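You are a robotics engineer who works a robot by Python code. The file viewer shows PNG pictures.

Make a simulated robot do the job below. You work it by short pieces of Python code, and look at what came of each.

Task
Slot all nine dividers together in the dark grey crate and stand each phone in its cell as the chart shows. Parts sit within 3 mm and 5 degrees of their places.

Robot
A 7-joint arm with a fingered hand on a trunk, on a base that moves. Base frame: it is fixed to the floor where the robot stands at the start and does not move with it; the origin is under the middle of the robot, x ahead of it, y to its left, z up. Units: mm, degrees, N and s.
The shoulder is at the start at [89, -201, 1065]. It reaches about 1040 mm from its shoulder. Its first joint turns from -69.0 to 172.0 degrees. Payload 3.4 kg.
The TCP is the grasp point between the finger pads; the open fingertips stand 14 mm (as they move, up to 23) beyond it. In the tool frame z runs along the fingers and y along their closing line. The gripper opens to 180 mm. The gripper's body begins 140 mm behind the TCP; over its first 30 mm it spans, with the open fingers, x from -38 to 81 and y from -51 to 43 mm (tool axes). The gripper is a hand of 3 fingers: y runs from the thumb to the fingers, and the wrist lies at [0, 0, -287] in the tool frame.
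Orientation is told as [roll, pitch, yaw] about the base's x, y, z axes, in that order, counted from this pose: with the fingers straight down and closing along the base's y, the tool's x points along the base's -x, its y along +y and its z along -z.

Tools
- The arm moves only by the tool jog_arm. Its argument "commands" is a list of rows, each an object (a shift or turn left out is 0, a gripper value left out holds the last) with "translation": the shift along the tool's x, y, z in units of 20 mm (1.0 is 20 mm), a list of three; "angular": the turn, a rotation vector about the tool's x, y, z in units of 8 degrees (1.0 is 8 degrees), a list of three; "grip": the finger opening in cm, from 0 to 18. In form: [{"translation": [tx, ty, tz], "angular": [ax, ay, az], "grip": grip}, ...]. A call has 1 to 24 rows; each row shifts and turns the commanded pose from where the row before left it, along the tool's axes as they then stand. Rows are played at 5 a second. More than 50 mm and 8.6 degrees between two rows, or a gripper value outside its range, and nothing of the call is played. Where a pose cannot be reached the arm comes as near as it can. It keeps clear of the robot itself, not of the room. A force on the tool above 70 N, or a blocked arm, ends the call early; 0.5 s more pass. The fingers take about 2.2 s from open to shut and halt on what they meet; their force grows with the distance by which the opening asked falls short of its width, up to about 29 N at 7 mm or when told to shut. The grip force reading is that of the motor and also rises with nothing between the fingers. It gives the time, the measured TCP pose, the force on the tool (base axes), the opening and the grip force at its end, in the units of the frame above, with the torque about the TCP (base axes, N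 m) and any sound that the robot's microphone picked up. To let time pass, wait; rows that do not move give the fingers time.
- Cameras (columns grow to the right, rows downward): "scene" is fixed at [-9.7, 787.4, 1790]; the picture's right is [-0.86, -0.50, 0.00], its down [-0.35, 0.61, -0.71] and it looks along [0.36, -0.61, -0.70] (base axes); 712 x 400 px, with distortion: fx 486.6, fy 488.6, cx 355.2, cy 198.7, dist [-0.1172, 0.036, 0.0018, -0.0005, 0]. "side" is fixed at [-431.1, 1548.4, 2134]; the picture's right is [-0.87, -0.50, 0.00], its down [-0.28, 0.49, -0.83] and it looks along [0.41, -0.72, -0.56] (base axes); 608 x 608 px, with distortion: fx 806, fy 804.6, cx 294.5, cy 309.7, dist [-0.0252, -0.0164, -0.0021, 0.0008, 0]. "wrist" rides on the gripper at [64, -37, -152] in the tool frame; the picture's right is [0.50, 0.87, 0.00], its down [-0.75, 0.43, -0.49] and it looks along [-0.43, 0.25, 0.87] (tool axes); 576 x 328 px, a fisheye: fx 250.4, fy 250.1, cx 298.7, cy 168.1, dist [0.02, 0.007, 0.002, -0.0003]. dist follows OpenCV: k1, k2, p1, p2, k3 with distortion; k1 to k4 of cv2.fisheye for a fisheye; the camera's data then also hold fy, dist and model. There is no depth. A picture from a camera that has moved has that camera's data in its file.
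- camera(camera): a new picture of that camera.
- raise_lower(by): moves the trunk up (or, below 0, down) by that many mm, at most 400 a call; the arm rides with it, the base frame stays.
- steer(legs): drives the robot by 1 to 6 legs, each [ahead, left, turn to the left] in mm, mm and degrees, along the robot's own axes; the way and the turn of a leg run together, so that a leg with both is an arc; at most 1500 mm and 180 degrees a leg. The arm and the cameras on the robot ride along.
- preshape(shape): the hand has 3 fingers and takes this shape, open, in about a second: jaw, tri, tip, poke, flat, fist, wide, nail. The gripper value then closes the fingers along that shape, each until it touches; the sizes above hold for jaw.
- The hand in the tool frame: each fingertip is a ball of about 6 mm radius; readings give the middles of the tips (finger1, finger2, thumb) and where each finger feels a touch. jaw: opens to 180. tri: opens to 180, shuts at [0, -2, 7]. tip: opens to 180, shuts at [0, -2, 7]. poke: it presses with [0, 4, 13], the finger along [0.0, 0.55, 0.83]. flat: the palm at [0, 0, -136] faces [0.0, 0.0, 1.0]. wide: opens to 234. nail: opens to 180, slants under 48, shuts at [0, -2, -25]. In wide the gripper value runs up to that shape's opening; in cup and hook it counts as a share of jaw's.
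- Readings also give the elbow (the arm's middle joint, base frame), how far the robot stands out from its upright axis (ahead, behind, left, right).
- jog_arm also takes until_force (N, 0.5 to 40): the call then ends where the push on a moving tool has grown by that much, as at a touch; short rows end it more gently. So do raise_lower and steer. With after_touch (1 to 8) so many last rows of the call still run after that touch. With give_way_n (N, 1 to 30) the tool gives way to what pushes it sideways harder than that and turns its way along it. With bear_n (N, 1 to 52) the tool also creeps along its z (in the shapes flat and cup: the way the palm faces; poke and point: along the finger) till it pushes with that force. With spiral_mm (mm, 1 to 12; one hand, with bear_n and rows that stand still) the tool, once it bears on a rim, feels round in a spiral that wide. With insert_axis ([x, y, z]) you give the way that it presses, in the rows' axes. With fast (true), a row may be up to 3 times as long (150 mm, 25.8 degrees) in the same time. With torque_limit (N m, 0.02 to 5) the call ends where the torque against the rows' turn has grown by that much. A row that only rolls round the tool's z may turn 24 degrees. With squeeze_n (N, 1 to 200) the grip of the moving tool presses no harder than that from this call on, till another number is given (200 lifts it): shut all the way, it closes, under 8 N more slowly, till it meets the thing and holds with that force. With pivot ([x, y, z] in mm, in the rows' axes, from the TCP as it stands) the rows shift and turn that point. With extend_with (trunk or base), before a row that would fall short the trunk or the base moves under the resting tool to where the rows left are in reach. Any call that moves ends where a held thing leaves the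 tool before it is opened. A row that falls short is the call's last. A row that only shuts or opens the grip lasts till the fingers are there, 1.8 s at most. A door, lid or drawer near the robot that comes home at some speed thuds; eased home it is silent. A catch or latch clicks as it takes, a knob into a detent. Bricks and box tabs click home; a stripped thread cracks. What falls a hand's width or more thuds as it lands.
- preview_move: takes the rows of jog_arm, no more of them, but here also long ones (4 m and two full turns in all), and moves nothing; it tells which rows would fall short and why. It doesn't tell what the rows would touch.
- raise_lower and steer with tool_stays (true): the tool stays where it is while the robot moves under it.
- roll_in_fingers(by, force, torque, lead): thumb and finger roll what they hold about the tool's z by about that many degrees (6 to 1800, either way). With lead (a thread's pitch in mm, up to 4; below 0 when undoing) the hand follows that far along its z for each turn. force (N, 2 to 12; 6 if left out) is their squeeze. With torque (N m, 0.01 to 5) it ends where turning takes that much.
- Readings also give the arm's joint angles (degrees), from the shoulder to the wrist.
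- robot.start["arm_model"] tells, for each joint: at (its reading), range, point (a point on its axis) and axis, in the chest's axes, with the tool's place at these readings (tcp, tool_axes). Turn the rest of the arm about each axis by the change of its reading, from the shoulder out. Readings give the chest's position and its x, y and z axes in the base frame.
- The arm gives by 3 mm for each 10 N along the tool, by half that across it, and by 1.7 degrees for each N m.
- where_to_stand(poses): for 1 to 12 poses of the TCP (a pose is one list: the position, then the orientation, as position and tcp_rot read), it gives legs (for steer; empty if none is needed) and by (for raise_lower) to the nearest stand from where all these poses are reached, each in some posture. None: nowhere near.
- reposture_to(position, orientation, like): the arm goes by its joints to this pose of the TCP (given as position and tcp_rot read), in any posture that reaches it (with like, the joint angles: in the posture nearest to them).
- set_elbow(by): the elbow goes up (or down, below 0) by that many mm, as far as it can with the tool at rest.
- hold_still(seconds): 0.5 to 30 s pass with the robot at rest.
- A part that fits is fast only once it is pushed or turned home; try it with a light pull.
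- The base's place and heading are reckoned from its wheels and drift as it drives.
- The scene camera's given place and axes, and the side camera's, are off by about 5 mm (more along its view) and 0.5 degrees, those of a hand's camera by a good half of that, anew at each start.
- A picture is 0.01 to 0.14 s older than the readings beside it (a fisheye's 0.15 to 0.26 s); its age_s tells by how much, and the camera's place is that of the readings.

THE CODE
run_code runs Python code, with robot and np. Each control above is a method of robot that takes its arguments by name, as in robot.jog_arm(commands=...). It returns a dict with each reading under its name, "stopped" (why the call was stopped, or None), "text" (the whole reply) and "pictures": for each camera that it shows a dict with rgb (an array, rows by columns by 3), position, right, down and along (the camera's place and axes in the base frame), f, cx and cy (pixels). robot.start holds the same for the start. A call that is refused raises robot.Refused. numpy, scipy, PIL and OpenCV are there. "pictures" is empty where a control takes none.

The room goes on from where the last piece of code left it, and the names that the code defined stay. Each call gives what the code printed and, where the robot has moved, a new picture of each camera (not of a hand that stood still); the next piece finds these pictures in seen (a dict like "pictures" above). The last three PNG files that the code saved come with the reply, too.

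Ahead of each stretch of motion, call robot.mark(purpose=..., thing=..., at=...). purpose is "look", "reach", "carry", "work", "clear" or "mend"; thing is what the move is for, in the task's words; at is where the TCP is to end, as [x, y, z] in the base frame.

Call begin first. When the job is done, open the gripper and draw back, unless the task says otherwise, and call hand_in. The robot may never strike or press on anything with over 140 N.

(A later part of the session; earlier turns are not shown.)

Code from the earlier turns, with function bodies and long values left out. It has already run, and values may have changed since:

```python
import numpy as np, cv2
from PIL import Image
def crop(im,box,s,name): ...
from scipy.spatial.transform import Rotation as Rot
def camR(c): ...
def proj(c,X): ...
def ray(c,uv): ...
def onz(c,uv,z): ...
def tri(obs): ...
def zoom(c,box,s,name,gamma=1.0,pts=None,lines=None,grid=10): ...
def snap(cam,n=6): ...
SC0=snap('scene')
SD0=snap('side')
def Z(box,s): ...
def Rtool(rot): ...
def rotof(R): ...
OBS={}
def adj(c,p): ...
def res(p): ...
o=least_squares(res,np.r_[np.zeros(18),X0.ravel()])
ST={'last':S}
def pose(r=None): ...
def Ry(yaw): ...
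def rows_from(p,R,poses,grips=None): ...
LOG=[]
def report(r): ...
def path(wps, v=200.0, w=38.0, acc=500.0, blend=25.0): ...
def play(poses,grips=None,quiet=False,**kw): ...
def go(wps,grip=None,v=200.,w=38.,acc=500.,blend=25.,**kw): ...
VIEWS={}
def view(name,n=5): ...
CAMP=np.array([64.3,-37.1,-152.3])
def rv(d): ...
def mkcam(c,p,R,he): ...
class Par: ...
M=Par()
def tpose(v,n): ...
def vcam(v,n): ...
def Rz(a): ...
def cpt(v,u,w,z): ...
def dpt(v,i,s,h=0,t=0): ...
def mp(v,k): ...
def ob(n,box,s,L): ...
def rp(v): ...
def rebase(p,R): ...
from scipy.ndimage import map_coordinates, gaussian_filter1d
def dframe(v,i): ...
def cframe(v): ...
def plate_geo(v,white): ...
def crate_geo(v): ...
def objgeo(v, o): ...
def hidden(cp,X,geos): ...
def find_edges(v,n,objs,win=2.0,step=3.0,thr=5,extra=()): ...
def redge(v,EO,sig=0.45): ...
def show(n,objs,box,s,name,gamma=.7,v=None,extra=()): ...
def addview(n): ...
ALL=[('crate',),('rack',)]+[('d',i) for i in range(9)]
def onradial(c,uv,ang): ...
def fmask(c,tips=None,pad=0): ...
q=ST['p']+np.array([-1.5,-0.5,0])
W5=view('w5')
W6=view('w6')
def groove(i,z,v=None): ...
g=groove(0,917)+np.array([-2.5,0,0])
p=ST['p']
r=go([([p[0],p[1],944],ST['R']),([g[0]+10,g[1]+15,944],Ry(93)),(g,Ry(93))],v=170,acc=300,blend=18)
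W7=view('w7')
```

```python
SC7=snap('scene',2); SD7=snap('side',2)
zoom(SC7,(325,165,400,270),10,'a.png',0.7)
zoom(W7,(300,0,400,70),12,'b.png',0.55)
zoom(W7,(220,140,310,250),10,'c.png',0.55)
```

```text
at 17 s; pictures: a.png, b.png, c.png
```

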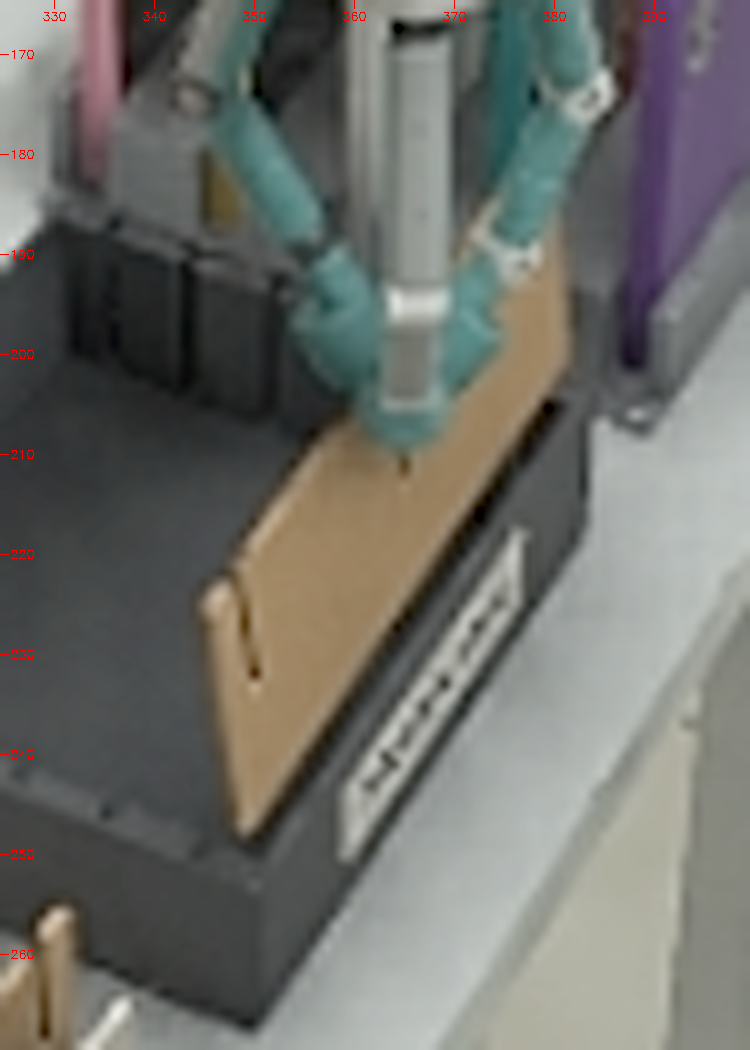

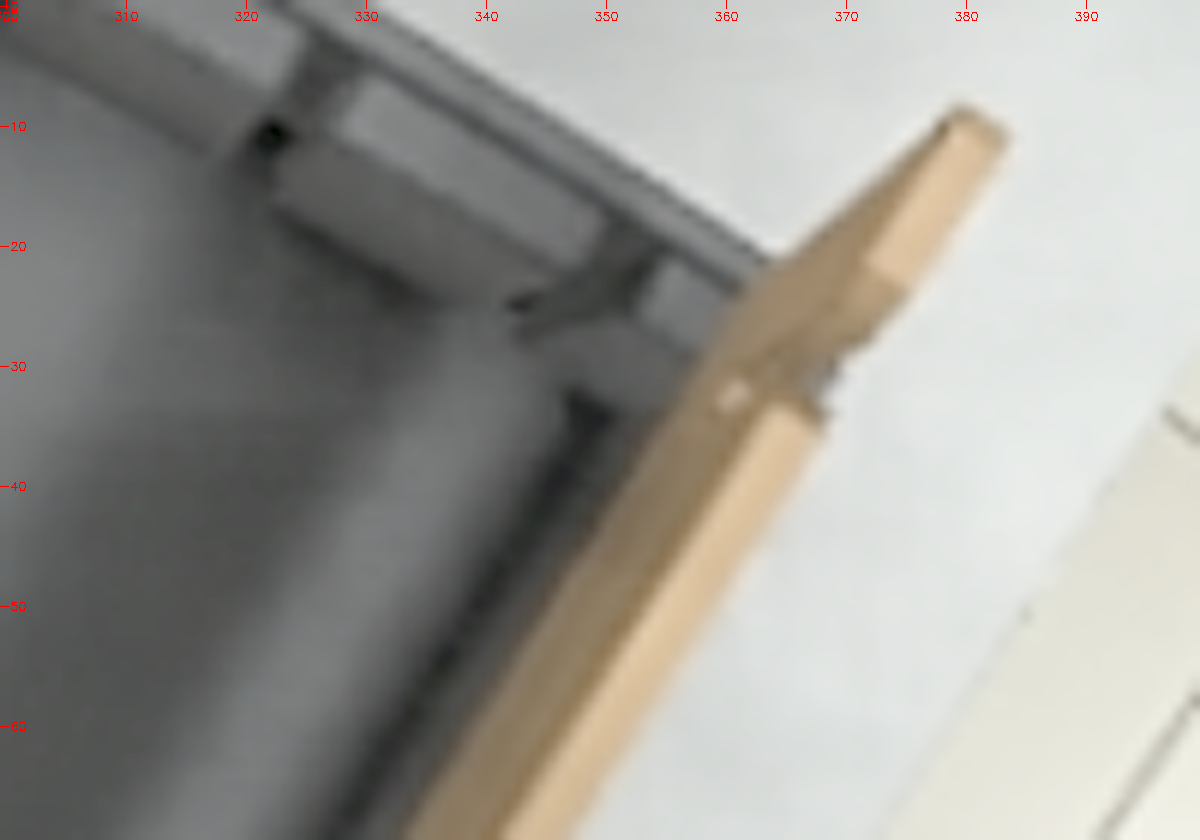

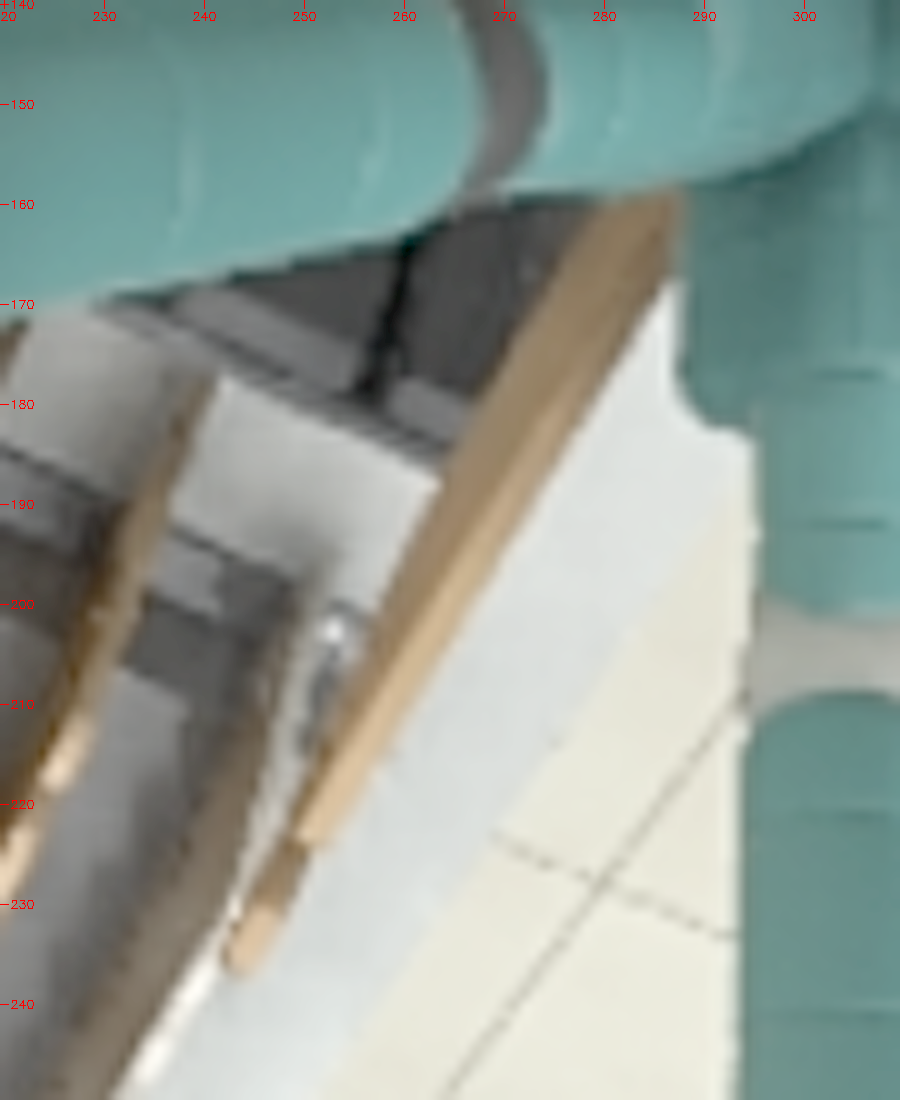

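```python
def ppt(v,name,s,h=0,t=0):
    q=v[name]; return q[:3]+Rz(q[3])@rv([q[4],q[5],0])@np.array([t,s,-h])
def fitview(n,objs,free,wins=(3,2,1.2),extra=(),quiet=False):
    for w_ in wins:
        EO=find_edges(M.v,n,objs,win=w_,step=2.0,extra=extra)
        M.solve(lambda v:redge(v,EO,0.5),free,nfev=12)
    e=redge(M.v,EO,1)
    if not quiet: print('edges',{str(x['o']):len(x['t']) for x in EO},'rms',np.sqrt(np.mean(e**2)).round(2),'med',np.median(np.abs(e)).round(2))
    return EO
RACK=[0,1,2,3,4,5,6,7]
M.add('p7',[425,-3,918,3,0,6],np.array([10,10,10,10,10,10]))
zb=Z((300,0),12); zc=Z((220,140),10); L=M.v['ddim'][0]/2; H=M.v['ddim'][2]-M.v['ddim'][3]
pp=[((-L,0,0),zb(985,118)),((L,0,0),zc(238,975)),((-85.5,0,0),zb(843,342)),((85.5,0,0),zc(290,880)),((-L,H,1.5),zb(757,285))]
def f(v):
    c=vcam(v,'w7'); return np.concatenate([(proj(c,ppt(v,'p7',*a))[0]-uv)/.5 for a,uv in pp])
print(M.solve(f,['p7']).round(1),M.v['p7'])
objs=[('crate',),('rack',)]+[('d',i) for i in RACK]
fitview('w7',objs,['vw7'],extra=[('p','p7',False)])
M.solve(f,['p7'])
fitview('w7',objs+[('p','p7',False)],['vw7','p7'],wins=(1.5,1.2))
p,R=tpose(M.v,'w7'); print('tcp',p.round(2),rotof(R).round(2),M.sd['vw7'].round(2),'cmd',ST['p'].round(2))
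print('plate',M.v['p7'].round(2),M.sd['p7'].round(2))
def incrate(X): o,Rc=cframe(M.v); return ((X-o)@Rc).round(2)
for s in(-1,1): print('bottom corner',incrate(ppt(M.v,'p7',s*L,H)),'top',incrate(ppt(M.v,'p7',s*L,0)))
print('in tool',((M.v['p7'][:3]-p)@R).round(2))
show('w7',objs+[('p','p7',False)],(100,0,400,270),4.5,'a.png',.6)
```

```text
[ 0.7 -1.3 -0.9  1.  -0.7  1.3  1.2 -1.4 -0.1  0.1] [428.61809419  -4.53671123 917.88149658   3.82144236   0.33222686   7.50619634]
edges {"('crate',)": 202, "('d', 0)": 103, "('d', 1)": 83, "('d', 2)": 46, "('d', 5)": 91, "('d', 6)": 120, "('d', 7)": 125} rms 0.3 med 0.17
edges {"('crate',)": 210, "('d', 0)": 108, "('d', 1)": 84, "('d', 2)": 47, "('d', 5)": 91, "('d', 6)": 121, "('d', 7)": 126, "('p', 'p7', False)": 258} rms 0.31 med 0.16
tcp [421.68  -0.62 918.49] [-0.17 -0.12 92.92] [0.15 0.12 0.19 0.05 0.06 0.02] cmd [425.44  -1.67 917.  ]
plate [426.43  -5.67 912.81   3.32   2.6    6.56] [0.3  1.39 1.49 0.14 0.9  0.1 ]
bottom corner [ -78.53 -100.59    1.  ] top [ -69.38 -104.14   80.26]
bottom corner [-79.33  99.87  10.07] top [-70.18  96.31  89.34]
in tool [ 5.29 -4.47  5.68]
at 17 s; pictures: a.png
```

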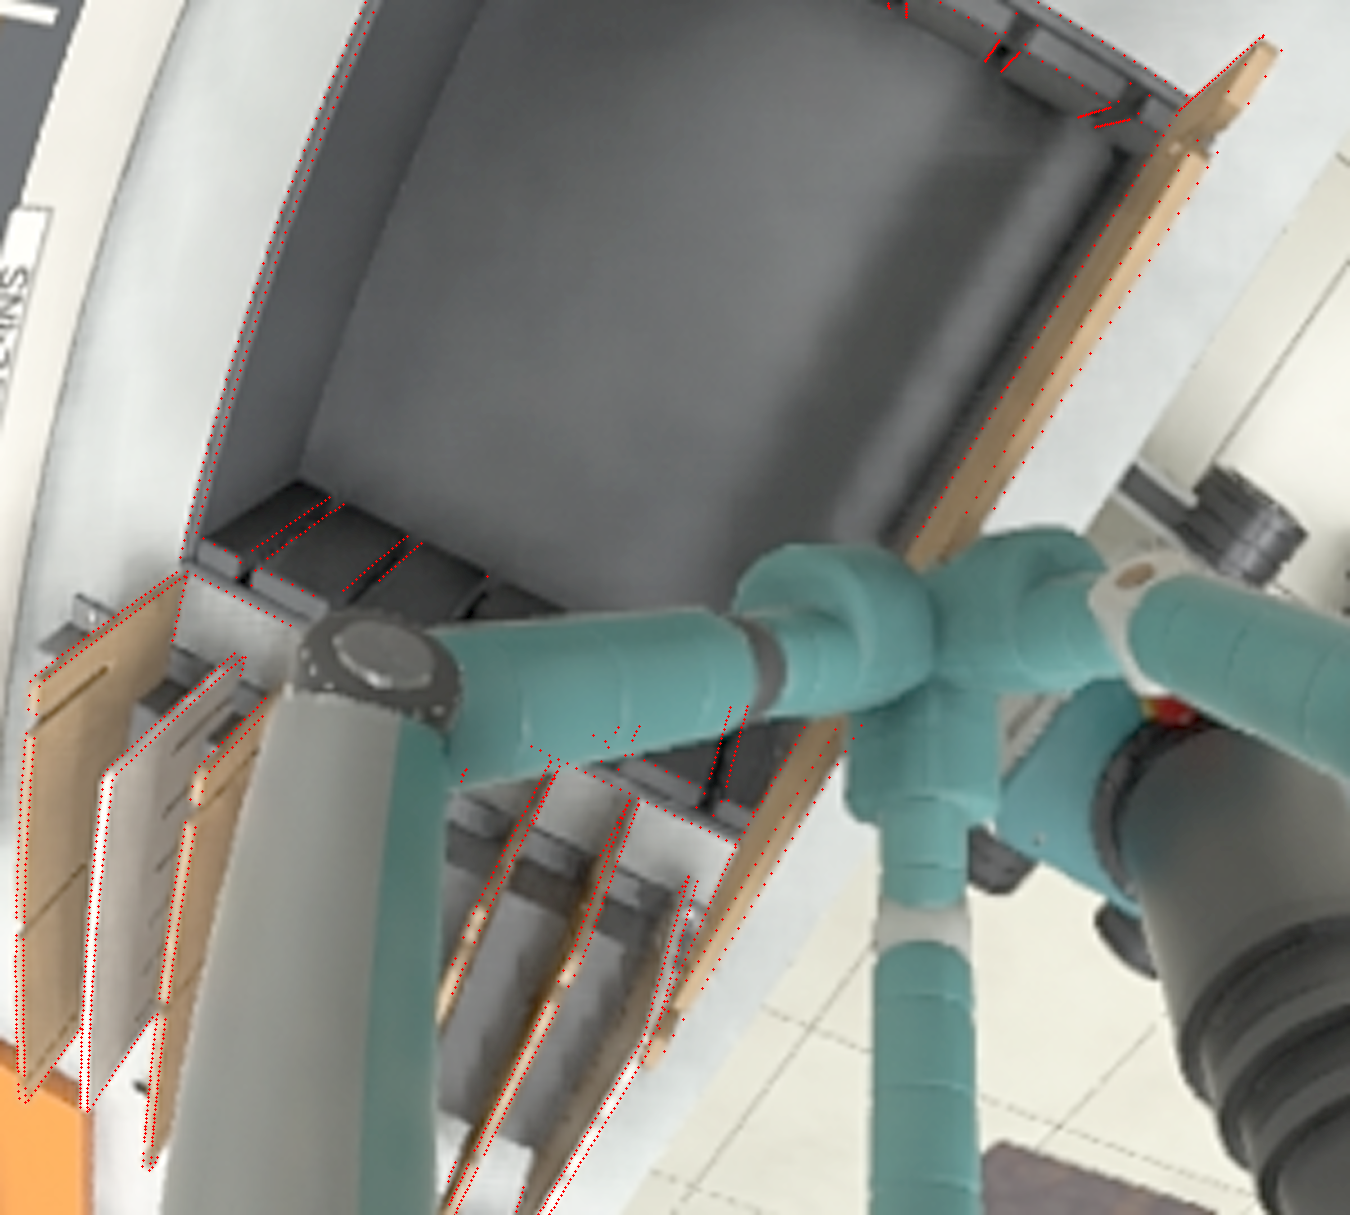

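```python
M.add('sc',o.x[:6],np.array([6,6,6,.7,.7,.7]),mean=np.zeros(6)); M.add('sd',o.x[6:12],np.array([6,6,6,.7,.7,.7]),mean=np.zeros(6))
M.add('misc2',[6.5,3.8,40.,8.0],np.array([1,.6,3,1.5]))   # groove mouth, slot width, slot depth, slot mouth
def vcam(v,n):
    c=VIEWS[n]
    if 'fixed' in c: return adj(c,v[c['fixed']])
    p,R=tpose(v,n); return mkcam(c,p,R,v['he'])
def handmask(c,p,R,tips):
    cam=adj(c,M.v[c['fixed']]); m=np.zeros(c['rgb'].shape[:2],np.uint8); z=np.array([0,0,1.]); ch=[(z*-150,z*-330,52),(CAMP,CAMP,26)]
    for t in tips:
        r=np.hypot(t[0],t[1]); e=np.array([t[0]/r,t[1]/r,0]); f=(r-17.5)/78.5; Q=lambda a,b:e*a+z*b
        kn=Q(63.6+f*19.5,-66.5-f*11); dip=Q(40+f*56,-21-f*5); cap=Q(r+11-f*5,2-f*2)
        ch+=[(Q(33,-150),kn,9),(kn,dip,9),(dip,cap,9),(cap,cap,17)]
    for a,b,rad in ch:
        for X in np.linspace(a,b,15)@R.T+p:
            u=proj(cam,X)[0]; cv2.circle(m,(int(round(u[0])),int(round(u[1]))),int(rad/np.linalg.norm(X-cam['position'])*c['f']+2),1,-1)
    return m
def fixview(name,c,kind,hand=True):
    c['fixed']=kind; VIEWS[name]=c
    c['mask']=handmask(c,*pose(),ST['last']['fingertips']) if hand else np.zeros(c['rgb'].shape[:2],np.uint8)
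def plate_geo(v,white):
    D=v['ddim']; t=v['misc'][0]/2; H=D[2]-D[3]; L=D[1 if white else 0]/2; _,sw,sd_,mo=v['misc2']; mo=mo/2; E=[]
    if white: sp=[(-L,L)]
    else: sp=[(-L,-D[4]-mo),(-D[4]+mo,-mo),(mo,D[4]-mo),(D[4]+mo,L)]
    for a,b in sp:
        for y in(a,b): E.append(([-.5,y,0],[.5,y,0])); E.append(([-.3,y,0],[.3,y,0]))
    for s in(-1,1):
        for a,b in sp: E.append(([s*t,a+1,0],[s*t,b-1,0]))
        for e in(-1,1): E.append(([s*t,e*L,-2],[s*t,e*L,-H+2]))
        E.append(([s*t,-L+1,-H],[s*t,L-1,-H]))
    return np.array(E,float),np.array([[[-t,-L,-H],[t,L,0]]])
def crate_geo(v):
    a,b,pi,_=v['cdim']; t,mo,gw,wl,ld,dr,fl=v['misc']; gm=v['misc2'][0]; H=v['crate'][3]-v['crate'][4]; E=[];B=[]
    for s in(-1,1):
        for z in(0,-H):
            E.append(([s*a,-b+3,z],[s*a,b-3,z])); E.append(([-a+3,s*b,z],[a-3,s*b,z]))
        for e in(-1,1): E.append(([s*a,e*b,-3],[s*a,e*b,-H+3]))
        E.append(([s*(a-wl),-b+12,0],[s*(a-wl),b-12,0]))
        B.append([[min(s*a,s*(a-wl)),-b,-H],[max(s*a,s*(a-wl)),b,0]]); B.append([[-a,min(s*b,s*(b-wl)),-H],[a,max(s*b,s*(b-wl)),0]])
        xs=[-a+wl]+[(i-2.5)*pi+k*gw/2 for i in range(6) for k in(-1,1)]+[a-wl]; y0,y1=s*(b-wl-ld),s*(b-wl); ch=(gm-gw)/2
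        for j in range(7):
            x0,x1=xs[2*j],xs[2*j+1]; B.append([[x0,min(y0,y1),-H],[x1,max(y0,y1),-dr-.2]])
            E.append(([x0+2.5,y0,-dr],[x1-2.5,y0,-dr]))
            for x,ok,k in((x0,j>0,1),(x1,j<6,-1)):
                if ok:
                    for q in(1.5,3.0,4.5): E.append(([x+k*ch,y0+s*q,-dr],[x+k*ch,y0+s*(q+1),-dr]))
                    E.append(([x,y0,-dr-9],[x,y0,-H+8]))
    return np.array(E,float),np.array(B,float)
import inspect
def find_edges(v,n,objs,win=2.0,step=3.0,thr=5,extra=()):
    c=VIEWS[n]; cam=vcam(v,n); geos=[objgeo(v,o) for o in objs]; allg=geos+[objgeo(v,o) for o in extra]
    if 'mask' not in c: c['mask']=fmask(c)
    if 'spl' not in c:
        from scipy.ndimage import spline_filter
        c['spl']=[spline_filter(c['rgb'][...,ch].astype(float),3) for ch in range(3)]
    hh,ww=c['mask'].shape; out=[]
    for o,(org,R,E,B) in zip(objs,geos):
        if not len(E): continue
        ei=[];ts=[]
        qa=proj(cam,E[:,0]@R.T+org); qb=proj(cam,E[:,1]@R.T+org)
        for k in range(len(E)):
            m=int(np.clip(np.linalg.norm(qa[k]-qb[k])/step,1,60)); ei+=[k]*m; ts+=list((np.arange(m)+.5)/m)
        ei=np.array(ei);ts=np.array(ts); X=(E[ei,0]*(1-ts[:,None])+E[ei,1]*ts[:,None])@R.T+org
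        T=(E[ei,1]-E[ei,0])@R.T; ln0=np.linalg.norm(T,axis=1); T/=ln0[:,None]
        u=proj(cam,X); tg=proj(cam,X+T*.5)-u; ln=np.linalg.norm(tg,axis=1); tg/=ln[:,None]; nr=np.stack([-tg[:,1],tg[:,0]],1)
        ok=(u[:,0]>4)&(u[:,0]<ww-5)&(u[:,1]>4)&(u[:,1]<hh-5)&~hidden(cam['position'],X,allg)
        if 'fixed' in c: ok&=ln0>5
        ok[ok]&=c['mask'][u[ok,1].astype(int),u[ok,0].astype(int)]==0
        idx=np.where(ok)[0]
        if not len(idx): continue
        s=np.arange(-win-1.5,win+1.51,.125); pr=0; sp=np.where(ln0[idx]>5,.8,.35)[:,None,None]
        for k in(-1,0,1):
            G=u[idx,None,:]+s[None,:,None]*nr[idx,None,:]+k*sp*tg[idx,None,:]
            pr=pr+np.stack([map_coordinates(c['spl'][ch],[G[...,1],G[...,0]],order=3,mode='nearest',prefilter=False) for ch in range(3)],-1)/3
        g=np.linalg.norm(gaussian_filter1d(pr,2.5,axis=1,order=1),axis=2)*8/np.sqrt(3); keep=[];off=[]
        for j,gg in zip(idx,g):
            pk=np.where((gg[1:-1]>gg[:-2])&(gg[1:-1]>=gg[2:])&(gg[1:-1]>thr)&(np.abs(s[1:-1])<=win))[0]+1
            if not len(pk): continue
            pk=pk[gg[pk]>0.3*gg[pk].max()]; k=pk[np.argmin(np.abs(s[pk]))]
            keep.append(j); off.append(s[k]+.125*.5*(gg[k-1]-gg[k+1])/(gg[k-1]-2*gg[k]+gg[k+1]))
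        if keep:
            keep=np.array(keep); out.append(dict(n=n,o=o,ei=ei[keep],t=ts[keep],u=u[keep]+nr[keep]*np.array(off)[:,None],nr=nr[keep]))
    return out
def show(n,objs,box,s,name,gamma=.7,v=None,extra=(),sp=2.5):
    v=v or M.v; c=VIEWS[n]; cam=vcam(v,n); geos=[objgeo(v,o) for o in objs]; allg=geos+[objgeo(v,o) for o in extra]; P_=[]
    if 'mask' not in c: c['mask']=fmask(c)
    hh,ww=c['mask'].shape
    for org,R,E,B in geos:
        for a,b in E:
            m=max(2,int(np.linalg.norm(b-a)/sp)); P_.append(np.linspace(a,b,m)@R.T+org)
    X=np.concatenate(P_); X=X[~hidden(cam['position'],X,allg)]; u=proj(cam,X)
    ok=(u[:,0]>0)&(u[:,0]<ww-1)&(u[:,1]>0)&(u[:,1]<hh-1); u=u[ok]; u=u[c['mask'][u[:,1].astype(int),u[:,0].astype(int)]==0]
    x0,y0,x1,y1=box; o=cv2.resize(c['rgb'][y0:y1,x0:x1],None,fx=s,fy=s,interpolation=cv2.INTER_CUBIC); o=(255*(o/255.)**gamma).astype(np.uint8).copy()
    for p in u: cv2.circle(o,(int(round((p[0]-x0+.5)*s-.5)),int(round((p[1]-y0+.5)*s-.5))),1,(255,0,0),-1)
    Image.fromarray(o).save(name)
fixview('sc0',SC0,'sc',False); fixview('sd0',SD0,'sd',False); fixview('sc7',SC7,'sc'); fixview('sd7',SD7,'sd')
# fixed cameras onto the fitted model
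FP=[('c_nl',('c',-1,1,'t')),('c_nr',('c',-1,-1,'t')),('c_fr',('c',1,-1,'t')),('c_fl',('c',1,1,'t')),('cb_nr',('c',-1,-1,'b')),('cb_nl',('c',-1,1,'b'))]+[(f'd{i}{s}',('e',i,k)) for i in range(9) for s,k in(('R',-1),('L',1))]
def f(v): return np.concatenate([(proj(vcam(v,k+'0'),mp(v,m))[0]-uv)/.6 for n,m in FP for k,uv in OBS[n] if k!='w'])
print(np.sqrt(np.mean(M.solve(f,['sc','sd'])**2)))
for n in('sc0','sd0'): fitview(n,ALL,[n[:2]],wins=(1.2,1.0)); print(M.v[n[:2]].round(2),M.sd[n[:2]].round(2))
show('sc0',ALL,(210,175,395,345),7,'a.png'); show('sd0',ALL,(160,295,340,440),7,'b.png')
```

```text
0.9274761003996811
edges {"('crate',)": 303, "('d', 0)": 83, "('d', 1)": 84, "('d', 2)": 81, "('d', 3)": 85, "('d', 4)": 86, "('d', 5)": 85, "('d', 6)": 82, "('d', 7)": 86, "('d', 8)": 78} rms 0.34 med 0.16
[ 3.25  5.42 11.68 -0.73 -0.   -0.08] [1.24 1.34 1.68 0.07 0.08 0.04]
edges {"('crate',)": 250, "('d', 0)": 74, "('d', 1)": 76, "('d', 2)": 72, "('d', 3)": 67, "('d', 4)": 75, "('d', 5)": 73, "('d', 6)": 74, "('d', 7)": 73, "('d', 8)": 75} rms 0.42 med 0.32
[ 2.4   9.55  9.46  0.1  -0.2  -0.09] [1.82 1.56 2.77 0.06 0.08 0.04]
at 17 s; pictures: a.png, b.png
```

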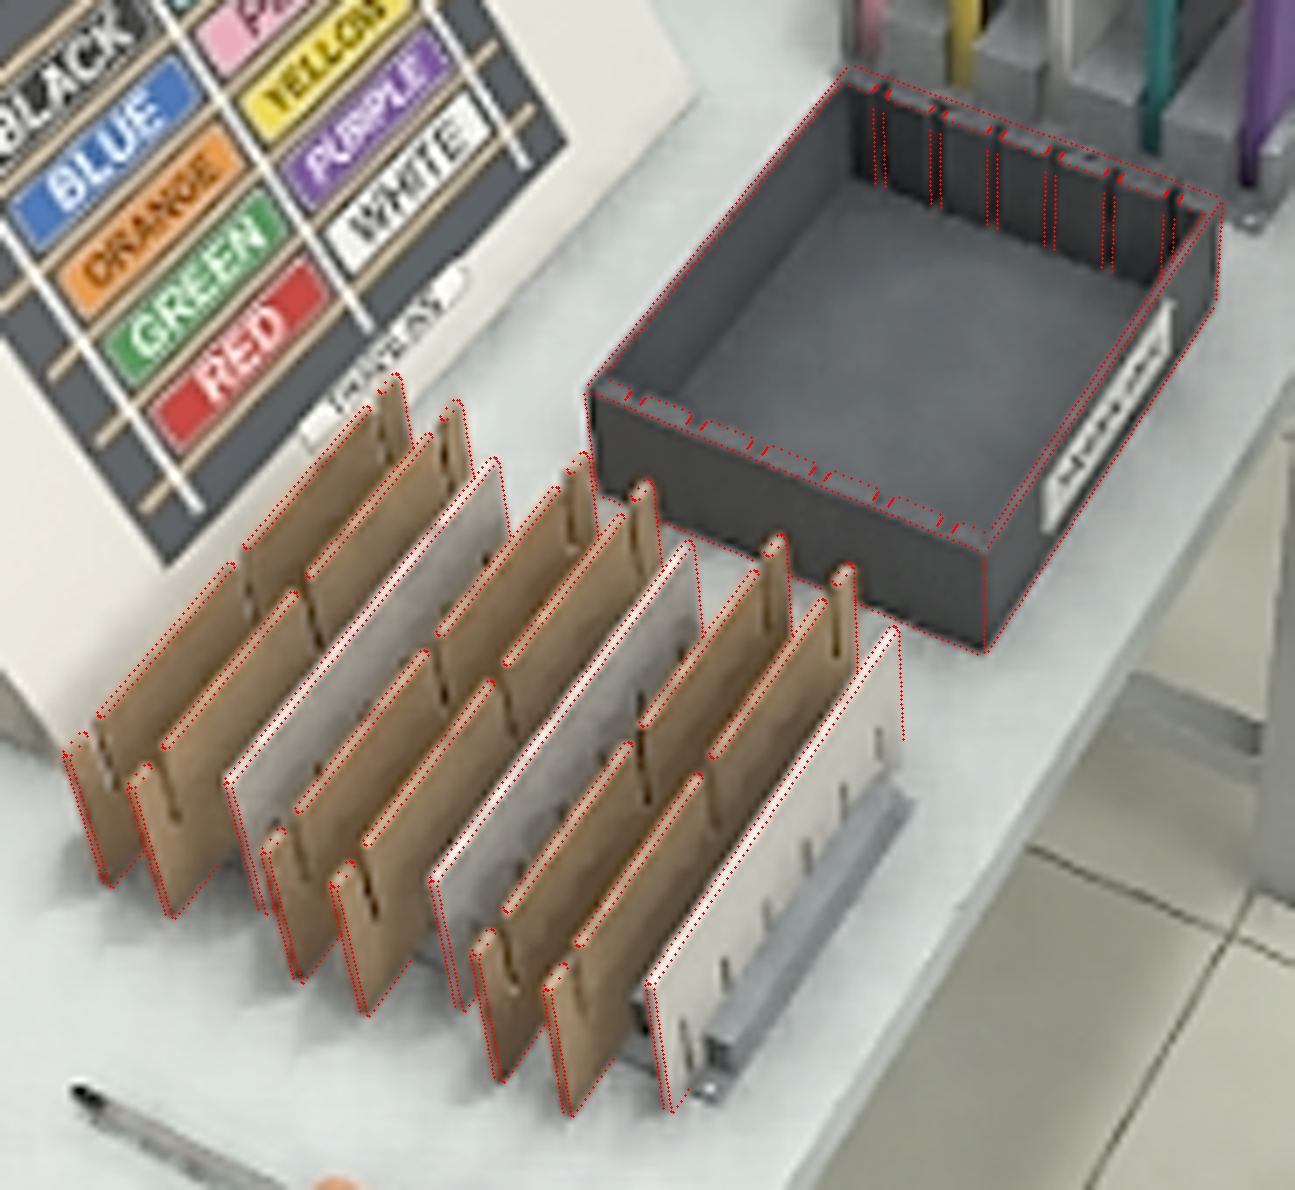

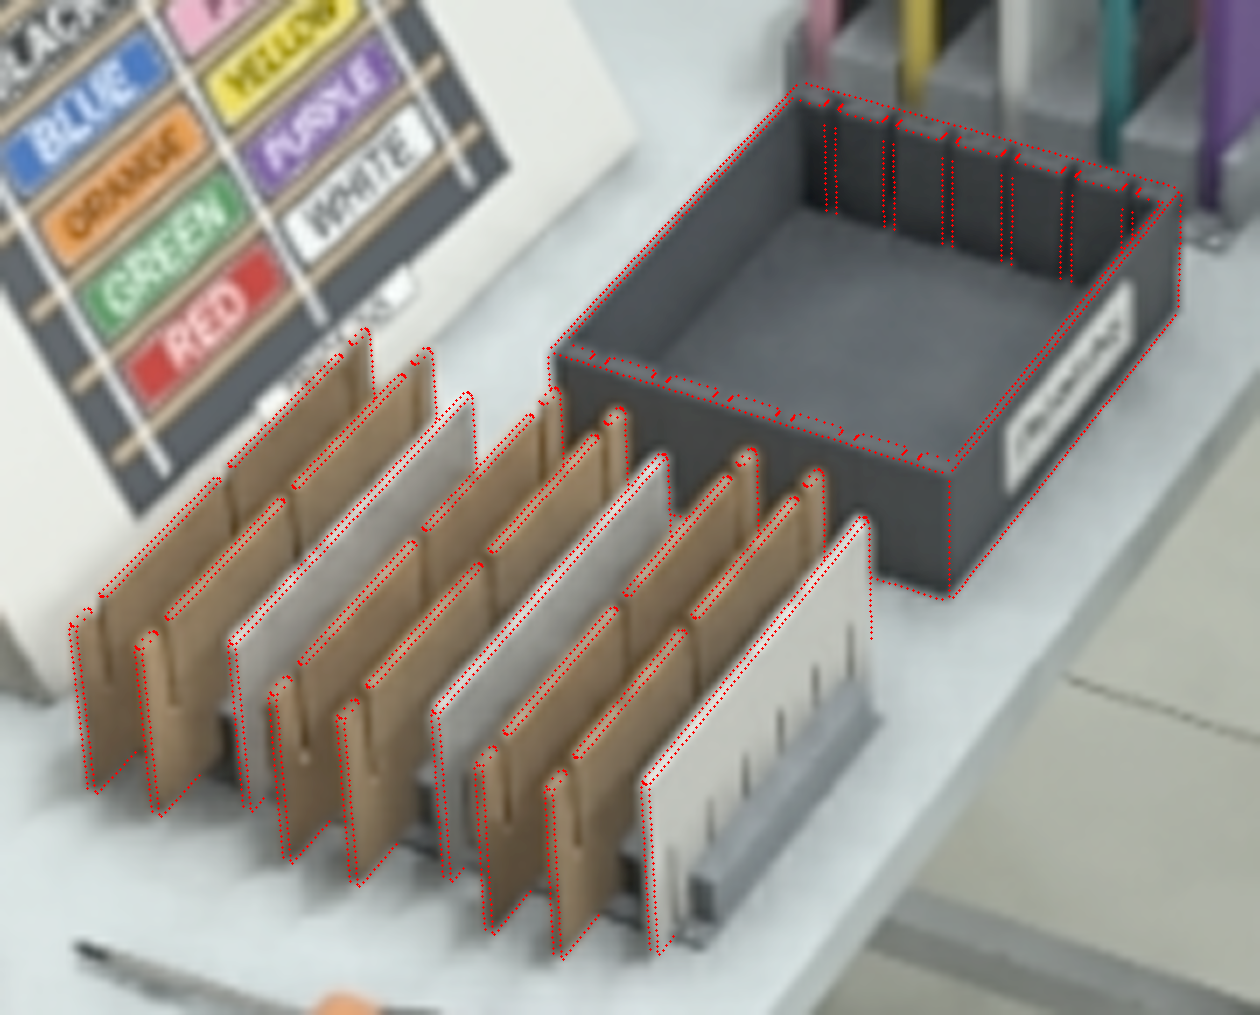

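```python
RK=[('crate',),('rack',)]+[('d',i) for i in range(8)]
VO={'w0':[('crate',)],'w1':ALL,'w2':ALL,'w3':ALL,'w4':ALL,'sc0':ALL,'w7':RK}
M.v['p7']=np.array([428.6,-2,918,3.6,0,7.])
EX={'w7':[('p','p7',False)]}
free=[n for n in M.v if n not in('p7','vw5','vw6','sd')]
for it in range(2):
    EO=sum([find_edges(M.v,n,VO[n],win=1.2,extra=EX.get(n,())) for n in VO],[])
    rr=M.solve(lambda v:np.r_[redge(v,EO,0.6),rp(v)*.4],free,nfev=6); e=redge(M.v,EO,1); print(len(e),np.sqrt(np.mean(e**2)),np.median(np.abs(e)))
for n in free: print(n,M.v[n].round(2),M.sd[n].round(2))
fitview('sd0',ALL,['sd'],wins=(1.2,1.0)); print(M.v['sd'].round(2))
def fitmulti(names,objs,free,wins=(2,1.5,1.2),extra=(),fx=None):
    for w_ in wins:
        EO=sum([find_edges(M.v,n,objs,win=w_*(.7 if 'fixed' in VIEWS[n] else 1),step=2.0,extra=extra) for n in names],[])
        EW=[e for e in EO if 'fixed' not in VIEWS[e['n']]]; EF=[e for e in EO if 'fixed' in VIEWS[e['n']]]
        M.solve(lambda v:np.concatenate(([redge(v,EW,0.5)] if EW else [])+([redge(v,EF,0.7)] if EF else [])+([fx(v)] if fx else [])),free,nfev=12)
    print({(x['n'],x['o'][1] if len(x['o'])>1 else 'c'):(len(x['t']),float(np.median(np.abs(redge(M.v,[x],1))).round(2))) for x in EO})
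L=M.v['ddim'][0]/2; H=M.v['ddim'][2]-M.v['ddim'][3]; za=Z((325,165),10)
pp=[('w7',(-L,0,0),zb(985,118)),('w7',(L,0,0),zc(238,975)),('w7',(-85.5,0,0),zb(843,342)),('w7',(85.5,0,0),zc(290,880)),('w7',(-L,H,1.5),zb(757,285)),('sc7',(L,0,0),za(213,600)),('sc7',(L,H,0),za(243,836))]
def f(v): return np.concatenate([(proj(vcam(v,n),ppt(v,'p7',*a))[0]-uv)/.5 for n,a,uv in pp])
print(M.solve(f,['p7']).round(1),M.v['p7'])
fitmulti(['w7','sc7','sd7'],[('p','p7',False)],['p7'],wins=(1.5,1.2,1.2),fx=f)
def pinfo(name,n):
    p,R=tpose(M.v,n); print('tcp',p.round(2),rotof(R).round(2),'cmd',ST['p'].round(2),rotof(ST['R']).round(2))
    print('plate',M.v[name].round(2),M.sd[name].round(2),'in tool',((M.v[name][:3]-p)@R).round(2))
    for s in(-1,1): print('bottom corner',incrate(ppt(M.v,name,s*L,H)),'top',incrate(ppt(M.v,name,s*L,0)))
pinfo('p7','w7')
show('w7',RK+[('p','p7',False)],(200,0,400,250),5,'a.png',.6); show('sc7',[('p','p7',False)],(325,165,400,270),10,'b.png')
```

```text
5696 0.3233031750057934 0.14216306223191047
5676 0.3190526131135486 0.14197240865991018
he [-4.88 -1.7   0.9   0.2  -0.16  0.12] [0.83 0.88 1.83 0.06 0.06 0.14]
crate [496.52   1.82   3.08 826.89 765.03] [0.78 0.78 0.14 2.04 2.12]
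cdim [ 87.26 104.85  27.23   6.78] [0.24 0.29 0.08 0.34]
ddim [200.74 165.45 846.9  767.    85.61] [0.57 0.5  2.01 2.13 0.25]
d0 [401.08 243.94   3.05   0.37] [0.7  0.75 0.15 0.2 ]
d1 [429.27 245.33   3.02  -0.33] [0.71 0.75 0.15 0.17]
d2 [457.39 246.8    2.98  -0.29] [0.73 0.76 0.15 0.19]
d3 [485.6  248.29   2.97   0.03] [0.76 0.78 0.15 0.29]
d4 [513.82 249.66   2.99  -0.13] [0.79 0.8  0.14 0.18]
d5 [541.96 251.13   2.97  -0.23] [0.83 0.83 0.14 0.15]
d6 [570.15 252.52   2.99  -0.02] [0.88 0.87 0.14 0.18]
d7 [598.35 254.21   2.94  -0.16] [0.93 0.9  0.14 0.1 ]
d8 [626.49 255.61   2.92  -0.18] [0.98 0.94 0.14 0.1 ]
vw1 [ 0.15 -0.59  0.4  -0.01 -0.08  0.1 ] [0.73 0.73 0.46 0.07 0.08 0.06]
vw2 [ 0.22 -0.39 -1.4   0.04 -0.08  0.02] [0.49 0.48 0.41 0.07 0.08 0.06]
vw3 [-0.32 -0.42  0.62 -0.06  0.1  -0.09] [0.57 0.58 0.44 0.07 0.07 0.06]
vw0 [-0.29  0.23 -0.42 -0.01  0.11  0.13] [0.95 0.97 0.53 0.08 0.09 0.08]
misc [3.18 7.   4.75 3.17 6.81 1.73 3.  ] [0.03 1.   0.22 0.07 0.11 0.11 1.  ]
vw4 [-0.48  1.14  0.54  0.03  0.01 -0.11] [0.58 0.59 0.49 0.07 0.07 0.06]
vw7 [-0.34  1.85  1.25  0.   -0.08  0.04] [0.73 0.74 0.45 0.07 0.09 0.06]
sc [ 1.62  1.28  9.2  -0.64 -0.07  0.07] [2.6  2.8  3.35 0.1  0.12 0.14]
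misc2 [ 5.11  3.8  40.    8.46] [0.11 0.6  3.   0.1 ]
edges {"('crate',)": 251, "('d', 0)": 76, "('d', 1)": 75, "('d', 2)": 75, "('d', 3)": 69, "('d', 4)": 75, "('d', 5)": 76, "('d', 6)": 74, "('d', 7)": 71, "('d', 8)": 76} rms 0.43 med 0.32
[ 0.05  7.01  8.43  0.09 -0.16  0.05]
[ 0.8 -2.  -0.5  1.5 -0.5  0.5  1.6 -1.  -0.1  0.4 -2.1  1.9 -0.5 -0. ] [428.31385759  -2.32381952 918.26326902   4.04974225   0.6030358    7.52384272]
{('w7', 'p7'): (260, 0.18), ('sc7', 'p7'): (58, 0.12), ('sd7', 'p7'): (55, 0.16)}
tcp [422.46  -1.35 918.55] [-0.03 -0.1  92.94] cmd [425.44  -1.67 917.  ] [ 0.  0. 93.]
plate [427.89  -2.84 915.73   3.7    1.08   6.84] [0.06 0.2  0.3  0.04 0.24 0.05] in tool [ 1.77 -5.34  2.82]
bottom corner [-77.34 -99.92   7.62] top [ -67.81 -101.32   86.95]
bottom corner [-79.29 100.77  11.4 ] top [-69.77  99.37  90.73]
at 17 s; pictures: a.png, b.png
```

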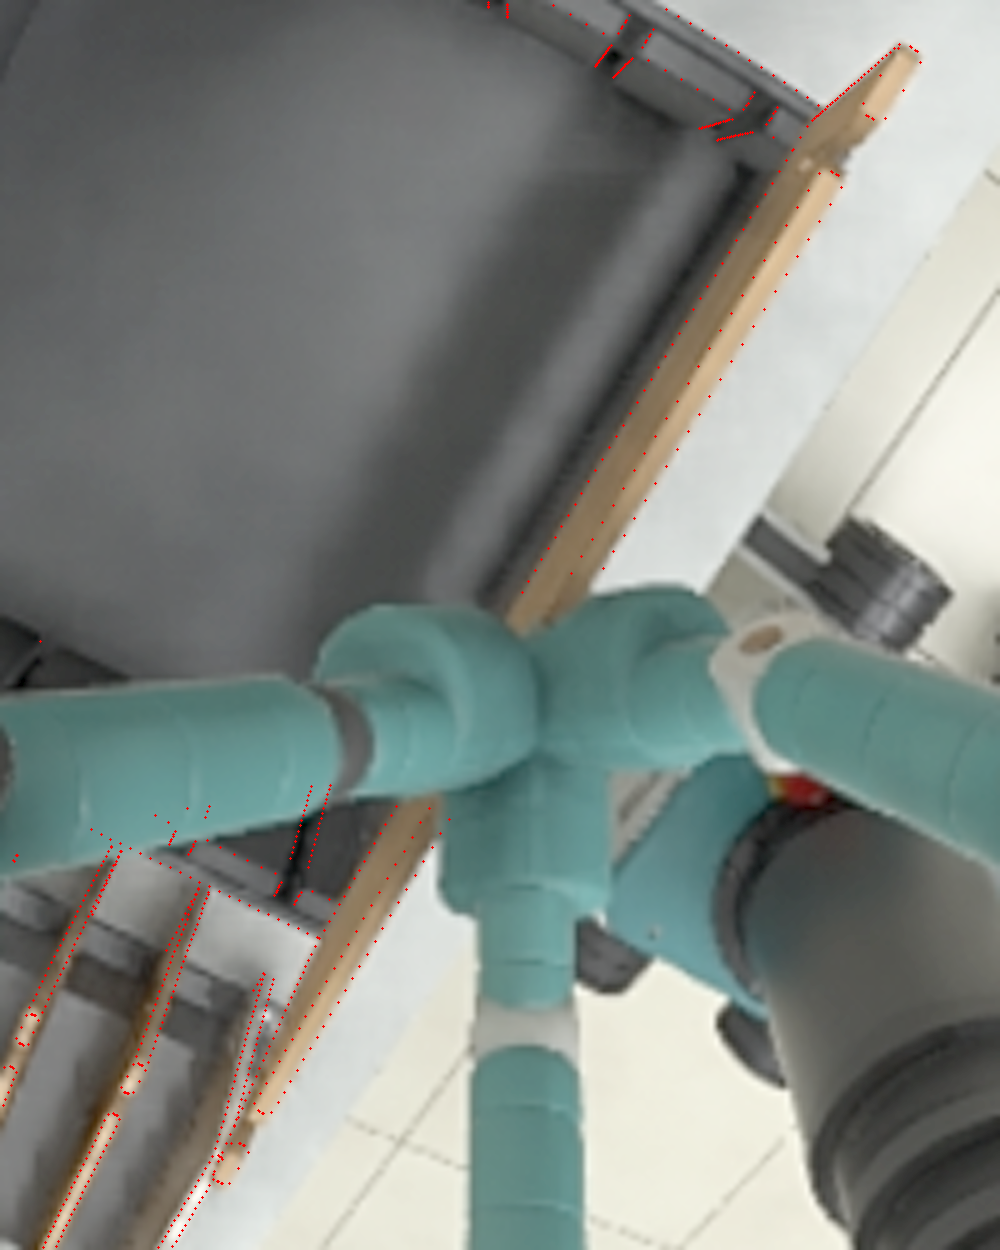

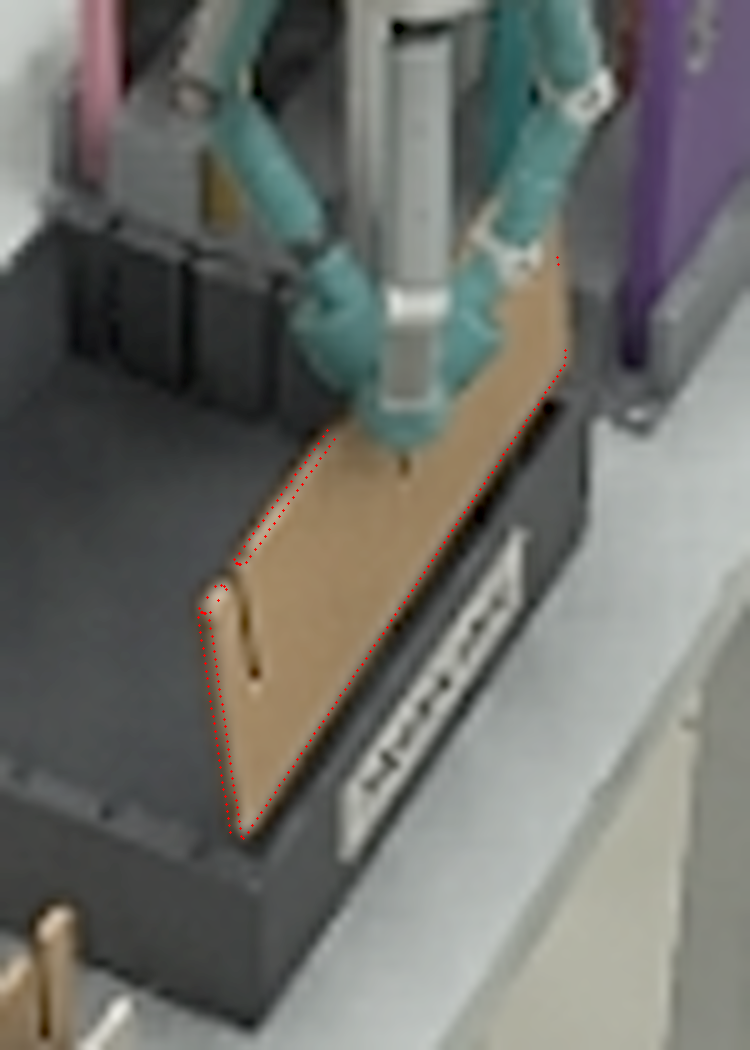

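```python
for n in('w5','w6'):
    M.v['v'+n][:3]=np.array([623.3,255.3,847 if n=='w5' else 873.8])-VIEWS[n]['mp']
    M.add('px',[626.5,255,847 if n=='w5' else 873,3,0,0],5)
    fitview(n,RK,['v'+n],wins=(3,2,1.2),extra=[('p','px',False)])
    fitview(n,[('p','px',False)],['px'],wins=(3,2,1.2)); p,R=tpose(M.v,n); print(n,'plate',M.v['px'].round(2),((M.v['px'][:3]-p)@R).round(2))
for n in('w1','w2','w3','w4','w5','w6','w7'):
    p,R=tpose(M.v,n); c=VIEWS[n]; print(n,p.round(2),rotof(R).round(2),'true-cmd',(p-c['cp']).round(2),'true-meas',(p-c['mp']).round(2))
for l in LOG: print(l['r']['time_s'],l['r']['joint angles'],l['r']['chest position'],l['r']['chest axes'][2],l['r']['robot x, y, heading'])
```

```text
edges {"('crate',)": 255, "('d', 0)": 61, "('d', 1)": 102, "('d', 2)": 127, "('d', 3)": 91, "('d', 4)": 151, "('d', 5)": 162, "('d', 6)": 92, "('d', 7)": 187} rms 0.24 med 0.08
edges {"('p', 'px', False)": 246} rms 0.22 med 0.12
w5 plate [627.97 254.66 846.25   2.57   0.05   1.02] [ 0.91 -4.95 -0.54]
edges {"('crate',)": 271, "('d', 0)": 55, "('d', 1)": 96, "('d', 2)": 125, "('d', 3)": 88, "('d', 4)": 135, "('d', 5)": 157, "('d', 6)": 87, "('d', 7)": 160} rms 0.27 med 0.09
edges {"('p', 'px', False)": 250} rms 0.39 med 0.15
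w6 plate [627.16 256.12 873.39   2.03  -0.78   0.23] [ 0.46 -4.25 -0.45]
w1 [417.15 -61.09 991.7 ] [ 0.04 -0.03  0.32] true-cmd [ 0.35 -1.19 -0.3 ] true-meas [ 0.15 -0.59  0.4 ]
w2 [498.02  44.21 955.7 ] [-0.01 -0.17 70.02] true-cmd [-1.98 -1.79 -0.5 ] true-meas [ 0.22 -0.39 -1.4 ]
w3 [613.58 255.58 894.62] [ 0.2   0.01 92.81] true-cmd [-3.42 -0.42  0.42] true-meas [-0.32 -0.42  0.62]
w4 [624.72 255.94 846.64] [ 0.11 -0.08 92.79] true-cmd [-0.23  0.18 -0.36] true-meas [-0.48  1.14  0.54]
w5 [622.98 255.33 845.71] [ 0.03 -0.09 92.81] true-cmd [-0.46  0.07 -1.29] true-meas [ 0.28  1.73 -0.49]
w6 [622.89 256.38 872.94] [ 0.06 -0.16 92.79] true-cmd [-0.56  1.12 -0.06] true-meas [ 0.39  0.28 -1.26]
w7 [422.46  -1.35 918.55] [-0.03 -0.1  92.94] true-cmd [-2.98  0.32  1.55] true-meas [-0.34  1.85  1.25]
5.7 [119.3, 46.1, -80.7, 112.0, -71.8, 104.5, 89.4] [112.4, 167.0, 1066.7] [0.2369, -0.0031, 0.9715] [37.8, 171.0, -0.0]
8.1 [112.7, 12.2, -85.7, 78.2, -82.3, 98.1, 64.2] [112.3, 168.6, 1069.7] [0.2332, -0.0012, 0.9724] [37.8, 171.0, -0.0]
10.5 [109.0, 12.4, -87.8, 78.0, -85.3, 94.6, 63.3] [112.3, 168.6, 1069.7] [0.2332, -0.0013, 0.9724] [37.8, 171.0, -0.0]
12.6 [109.0, 12.7, -87.7, 78.6, -85.3, 94.6, 63.6] [112.3, 168.6, 1069.7] [0.2332, -0.0013, 0.9724] [37.8, 171.0, -0.0]
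13.9 [111.0, 12.2, -86.5, 77.5, -83.8, 96.6, 63.3] [112.3, 168.6, 1069.7] [0.2332, -0.0013, 0.9724] [37.8, 171.0, -0.0]
17.4 [118.4, 58.0, -81.5, 128.0, -70.6, 101.6, 70.0] [112.8, 166.5, 1066.0] [0.2375, -0.0037, 0.9714] [37.8, 171.0, -0.0]
at 17 s; pictures: none, as the robot has not moved
```

```python
def plateR(q): return Rz(q[3])@rv([q[4],q[5],0])
def tcp_for(name,n,pd,Rd):
    p,R=tpose(M.v,n); q=M.v[name]; D=Rd@plateR(q).T
    return pd+D@(p-q[:3]),D@R
CY=M.v['crate'][2]; RIM=M.v['crate'][3]
pd=groove(0,RIM+6+H)
pn,Rn=tcp_for('p7','w7',pd,Rz(CY)); print(pn.round(2),rotof(Rn).round(2))
p,R=tpose(M.v,'w7'); Rn=Rn@R.T@ST['R']
robot.mark(purpose='carry',thing='brown divider 1',at=pn.round(1).tolist())
r=go([(pn,Rn)],v=30,w=8,acc=80); print(r['fingertips'],r.get('touch'))
def look(name,fixed=True):
    c=view(name); addview(name)
    if fixed:
        fixview('sc'+name,snap('scene',2),'sc'); fixview('sd'+name,snap('side',2),'sd')
    return c
look('w8')
M.add('p8',np.r_[pd,CY,0,0],10)
fitview('w8',RK,['vw8'],extra=[('p','p8',False)])
p,R=tpose(M.v,'w8'); p7,R7=tpose(M.v,'w7'); q=M.v['p7']
def carry(q,p0,R0,p1,R1):
    D=R1@R0.T; Rq=D@plateR(q); yaw=np.degrees(np.arctan2(-Rq[0,1],Rq[1,1])); e=np.degrees(Rot.from_matrix(Rz(-yaw)@Rq).as_rotvec())
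    return np.r_[p1+D@(q[:3]-p0),yaw+e[2],e[0],e[1]]
M.add('p8',carry(q,p7,R7,p,R),10); print(M.v['p8'])
fitmulti(['w8','scw8','sdw8'],[('p','p8',False)],['p8'],wins=(3,2,1.2,1.2))
pinfo('p8','w8')
show('w8',RK+[('p','p8',False)],(200,0,400,250),5,'a.png',.6); show('scw8',[('p','p8',False)],(325,165,400,270),10,'b.png')
```

```text
[422.84  -0.25 914.93] [-6.88  0.89 92.27]
t 19.0 pos [421.2, -0.4, 915.1] rot [-6.4, 1.0, 92.4] | meas-cmd [-1.6 -0.1  0.2] [-0.02  0.45  0.07] | F [0.3, -0.5, -0.7] T [0.0, -0.01, 0.03] w 4.6 ff 15.2 stop None
[[4.0, 2.1, 6.1], [-1.6, 2.4, 5.4], [0.0, -4.3, 3.8]] [None, None, [0.3, -4.4, 7.4]]
edges {"('crate',)": 290, "('d', 0)": 106, "('d', 1)": 117, "('d', 2)": 61, "('d', 3)": 18, "('d', 5)": 23, "('d', 6)": 115, "('d', 7)": 135} rms 0.31 med 0.15
[425.31941408  -2.52174759 912.22869311   3.2520438   -0.16173592   0.25949209]
{('w8', 'p8'): (268, 0.15), ('scw8', 'p8'): (54, 0.2), ('sdw8', 'p8'): (59, 0.25)}
tcp [419.61  -0.95 914.39] [-6.62  1.05 92.44] cmd [422.84  -0.25 914.93] [-6.85  1.   92.32]
plate [425.43  -1.98 914.35   3.27  -0.27   0.44] [0.04 0.23 0.34 0.03 0.31 0.05] in tool [ 1.27 -5.73  0.72]
bottom corner [ -71.46 -100.73    8.04] top [ -70.85 -100.34   87.94]
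bottom corner [-72.14 100.     7.08] top [-71.53 100.39  86.98]
at 19 s; pictures: scene, wrist, side, a.png, b.png
```

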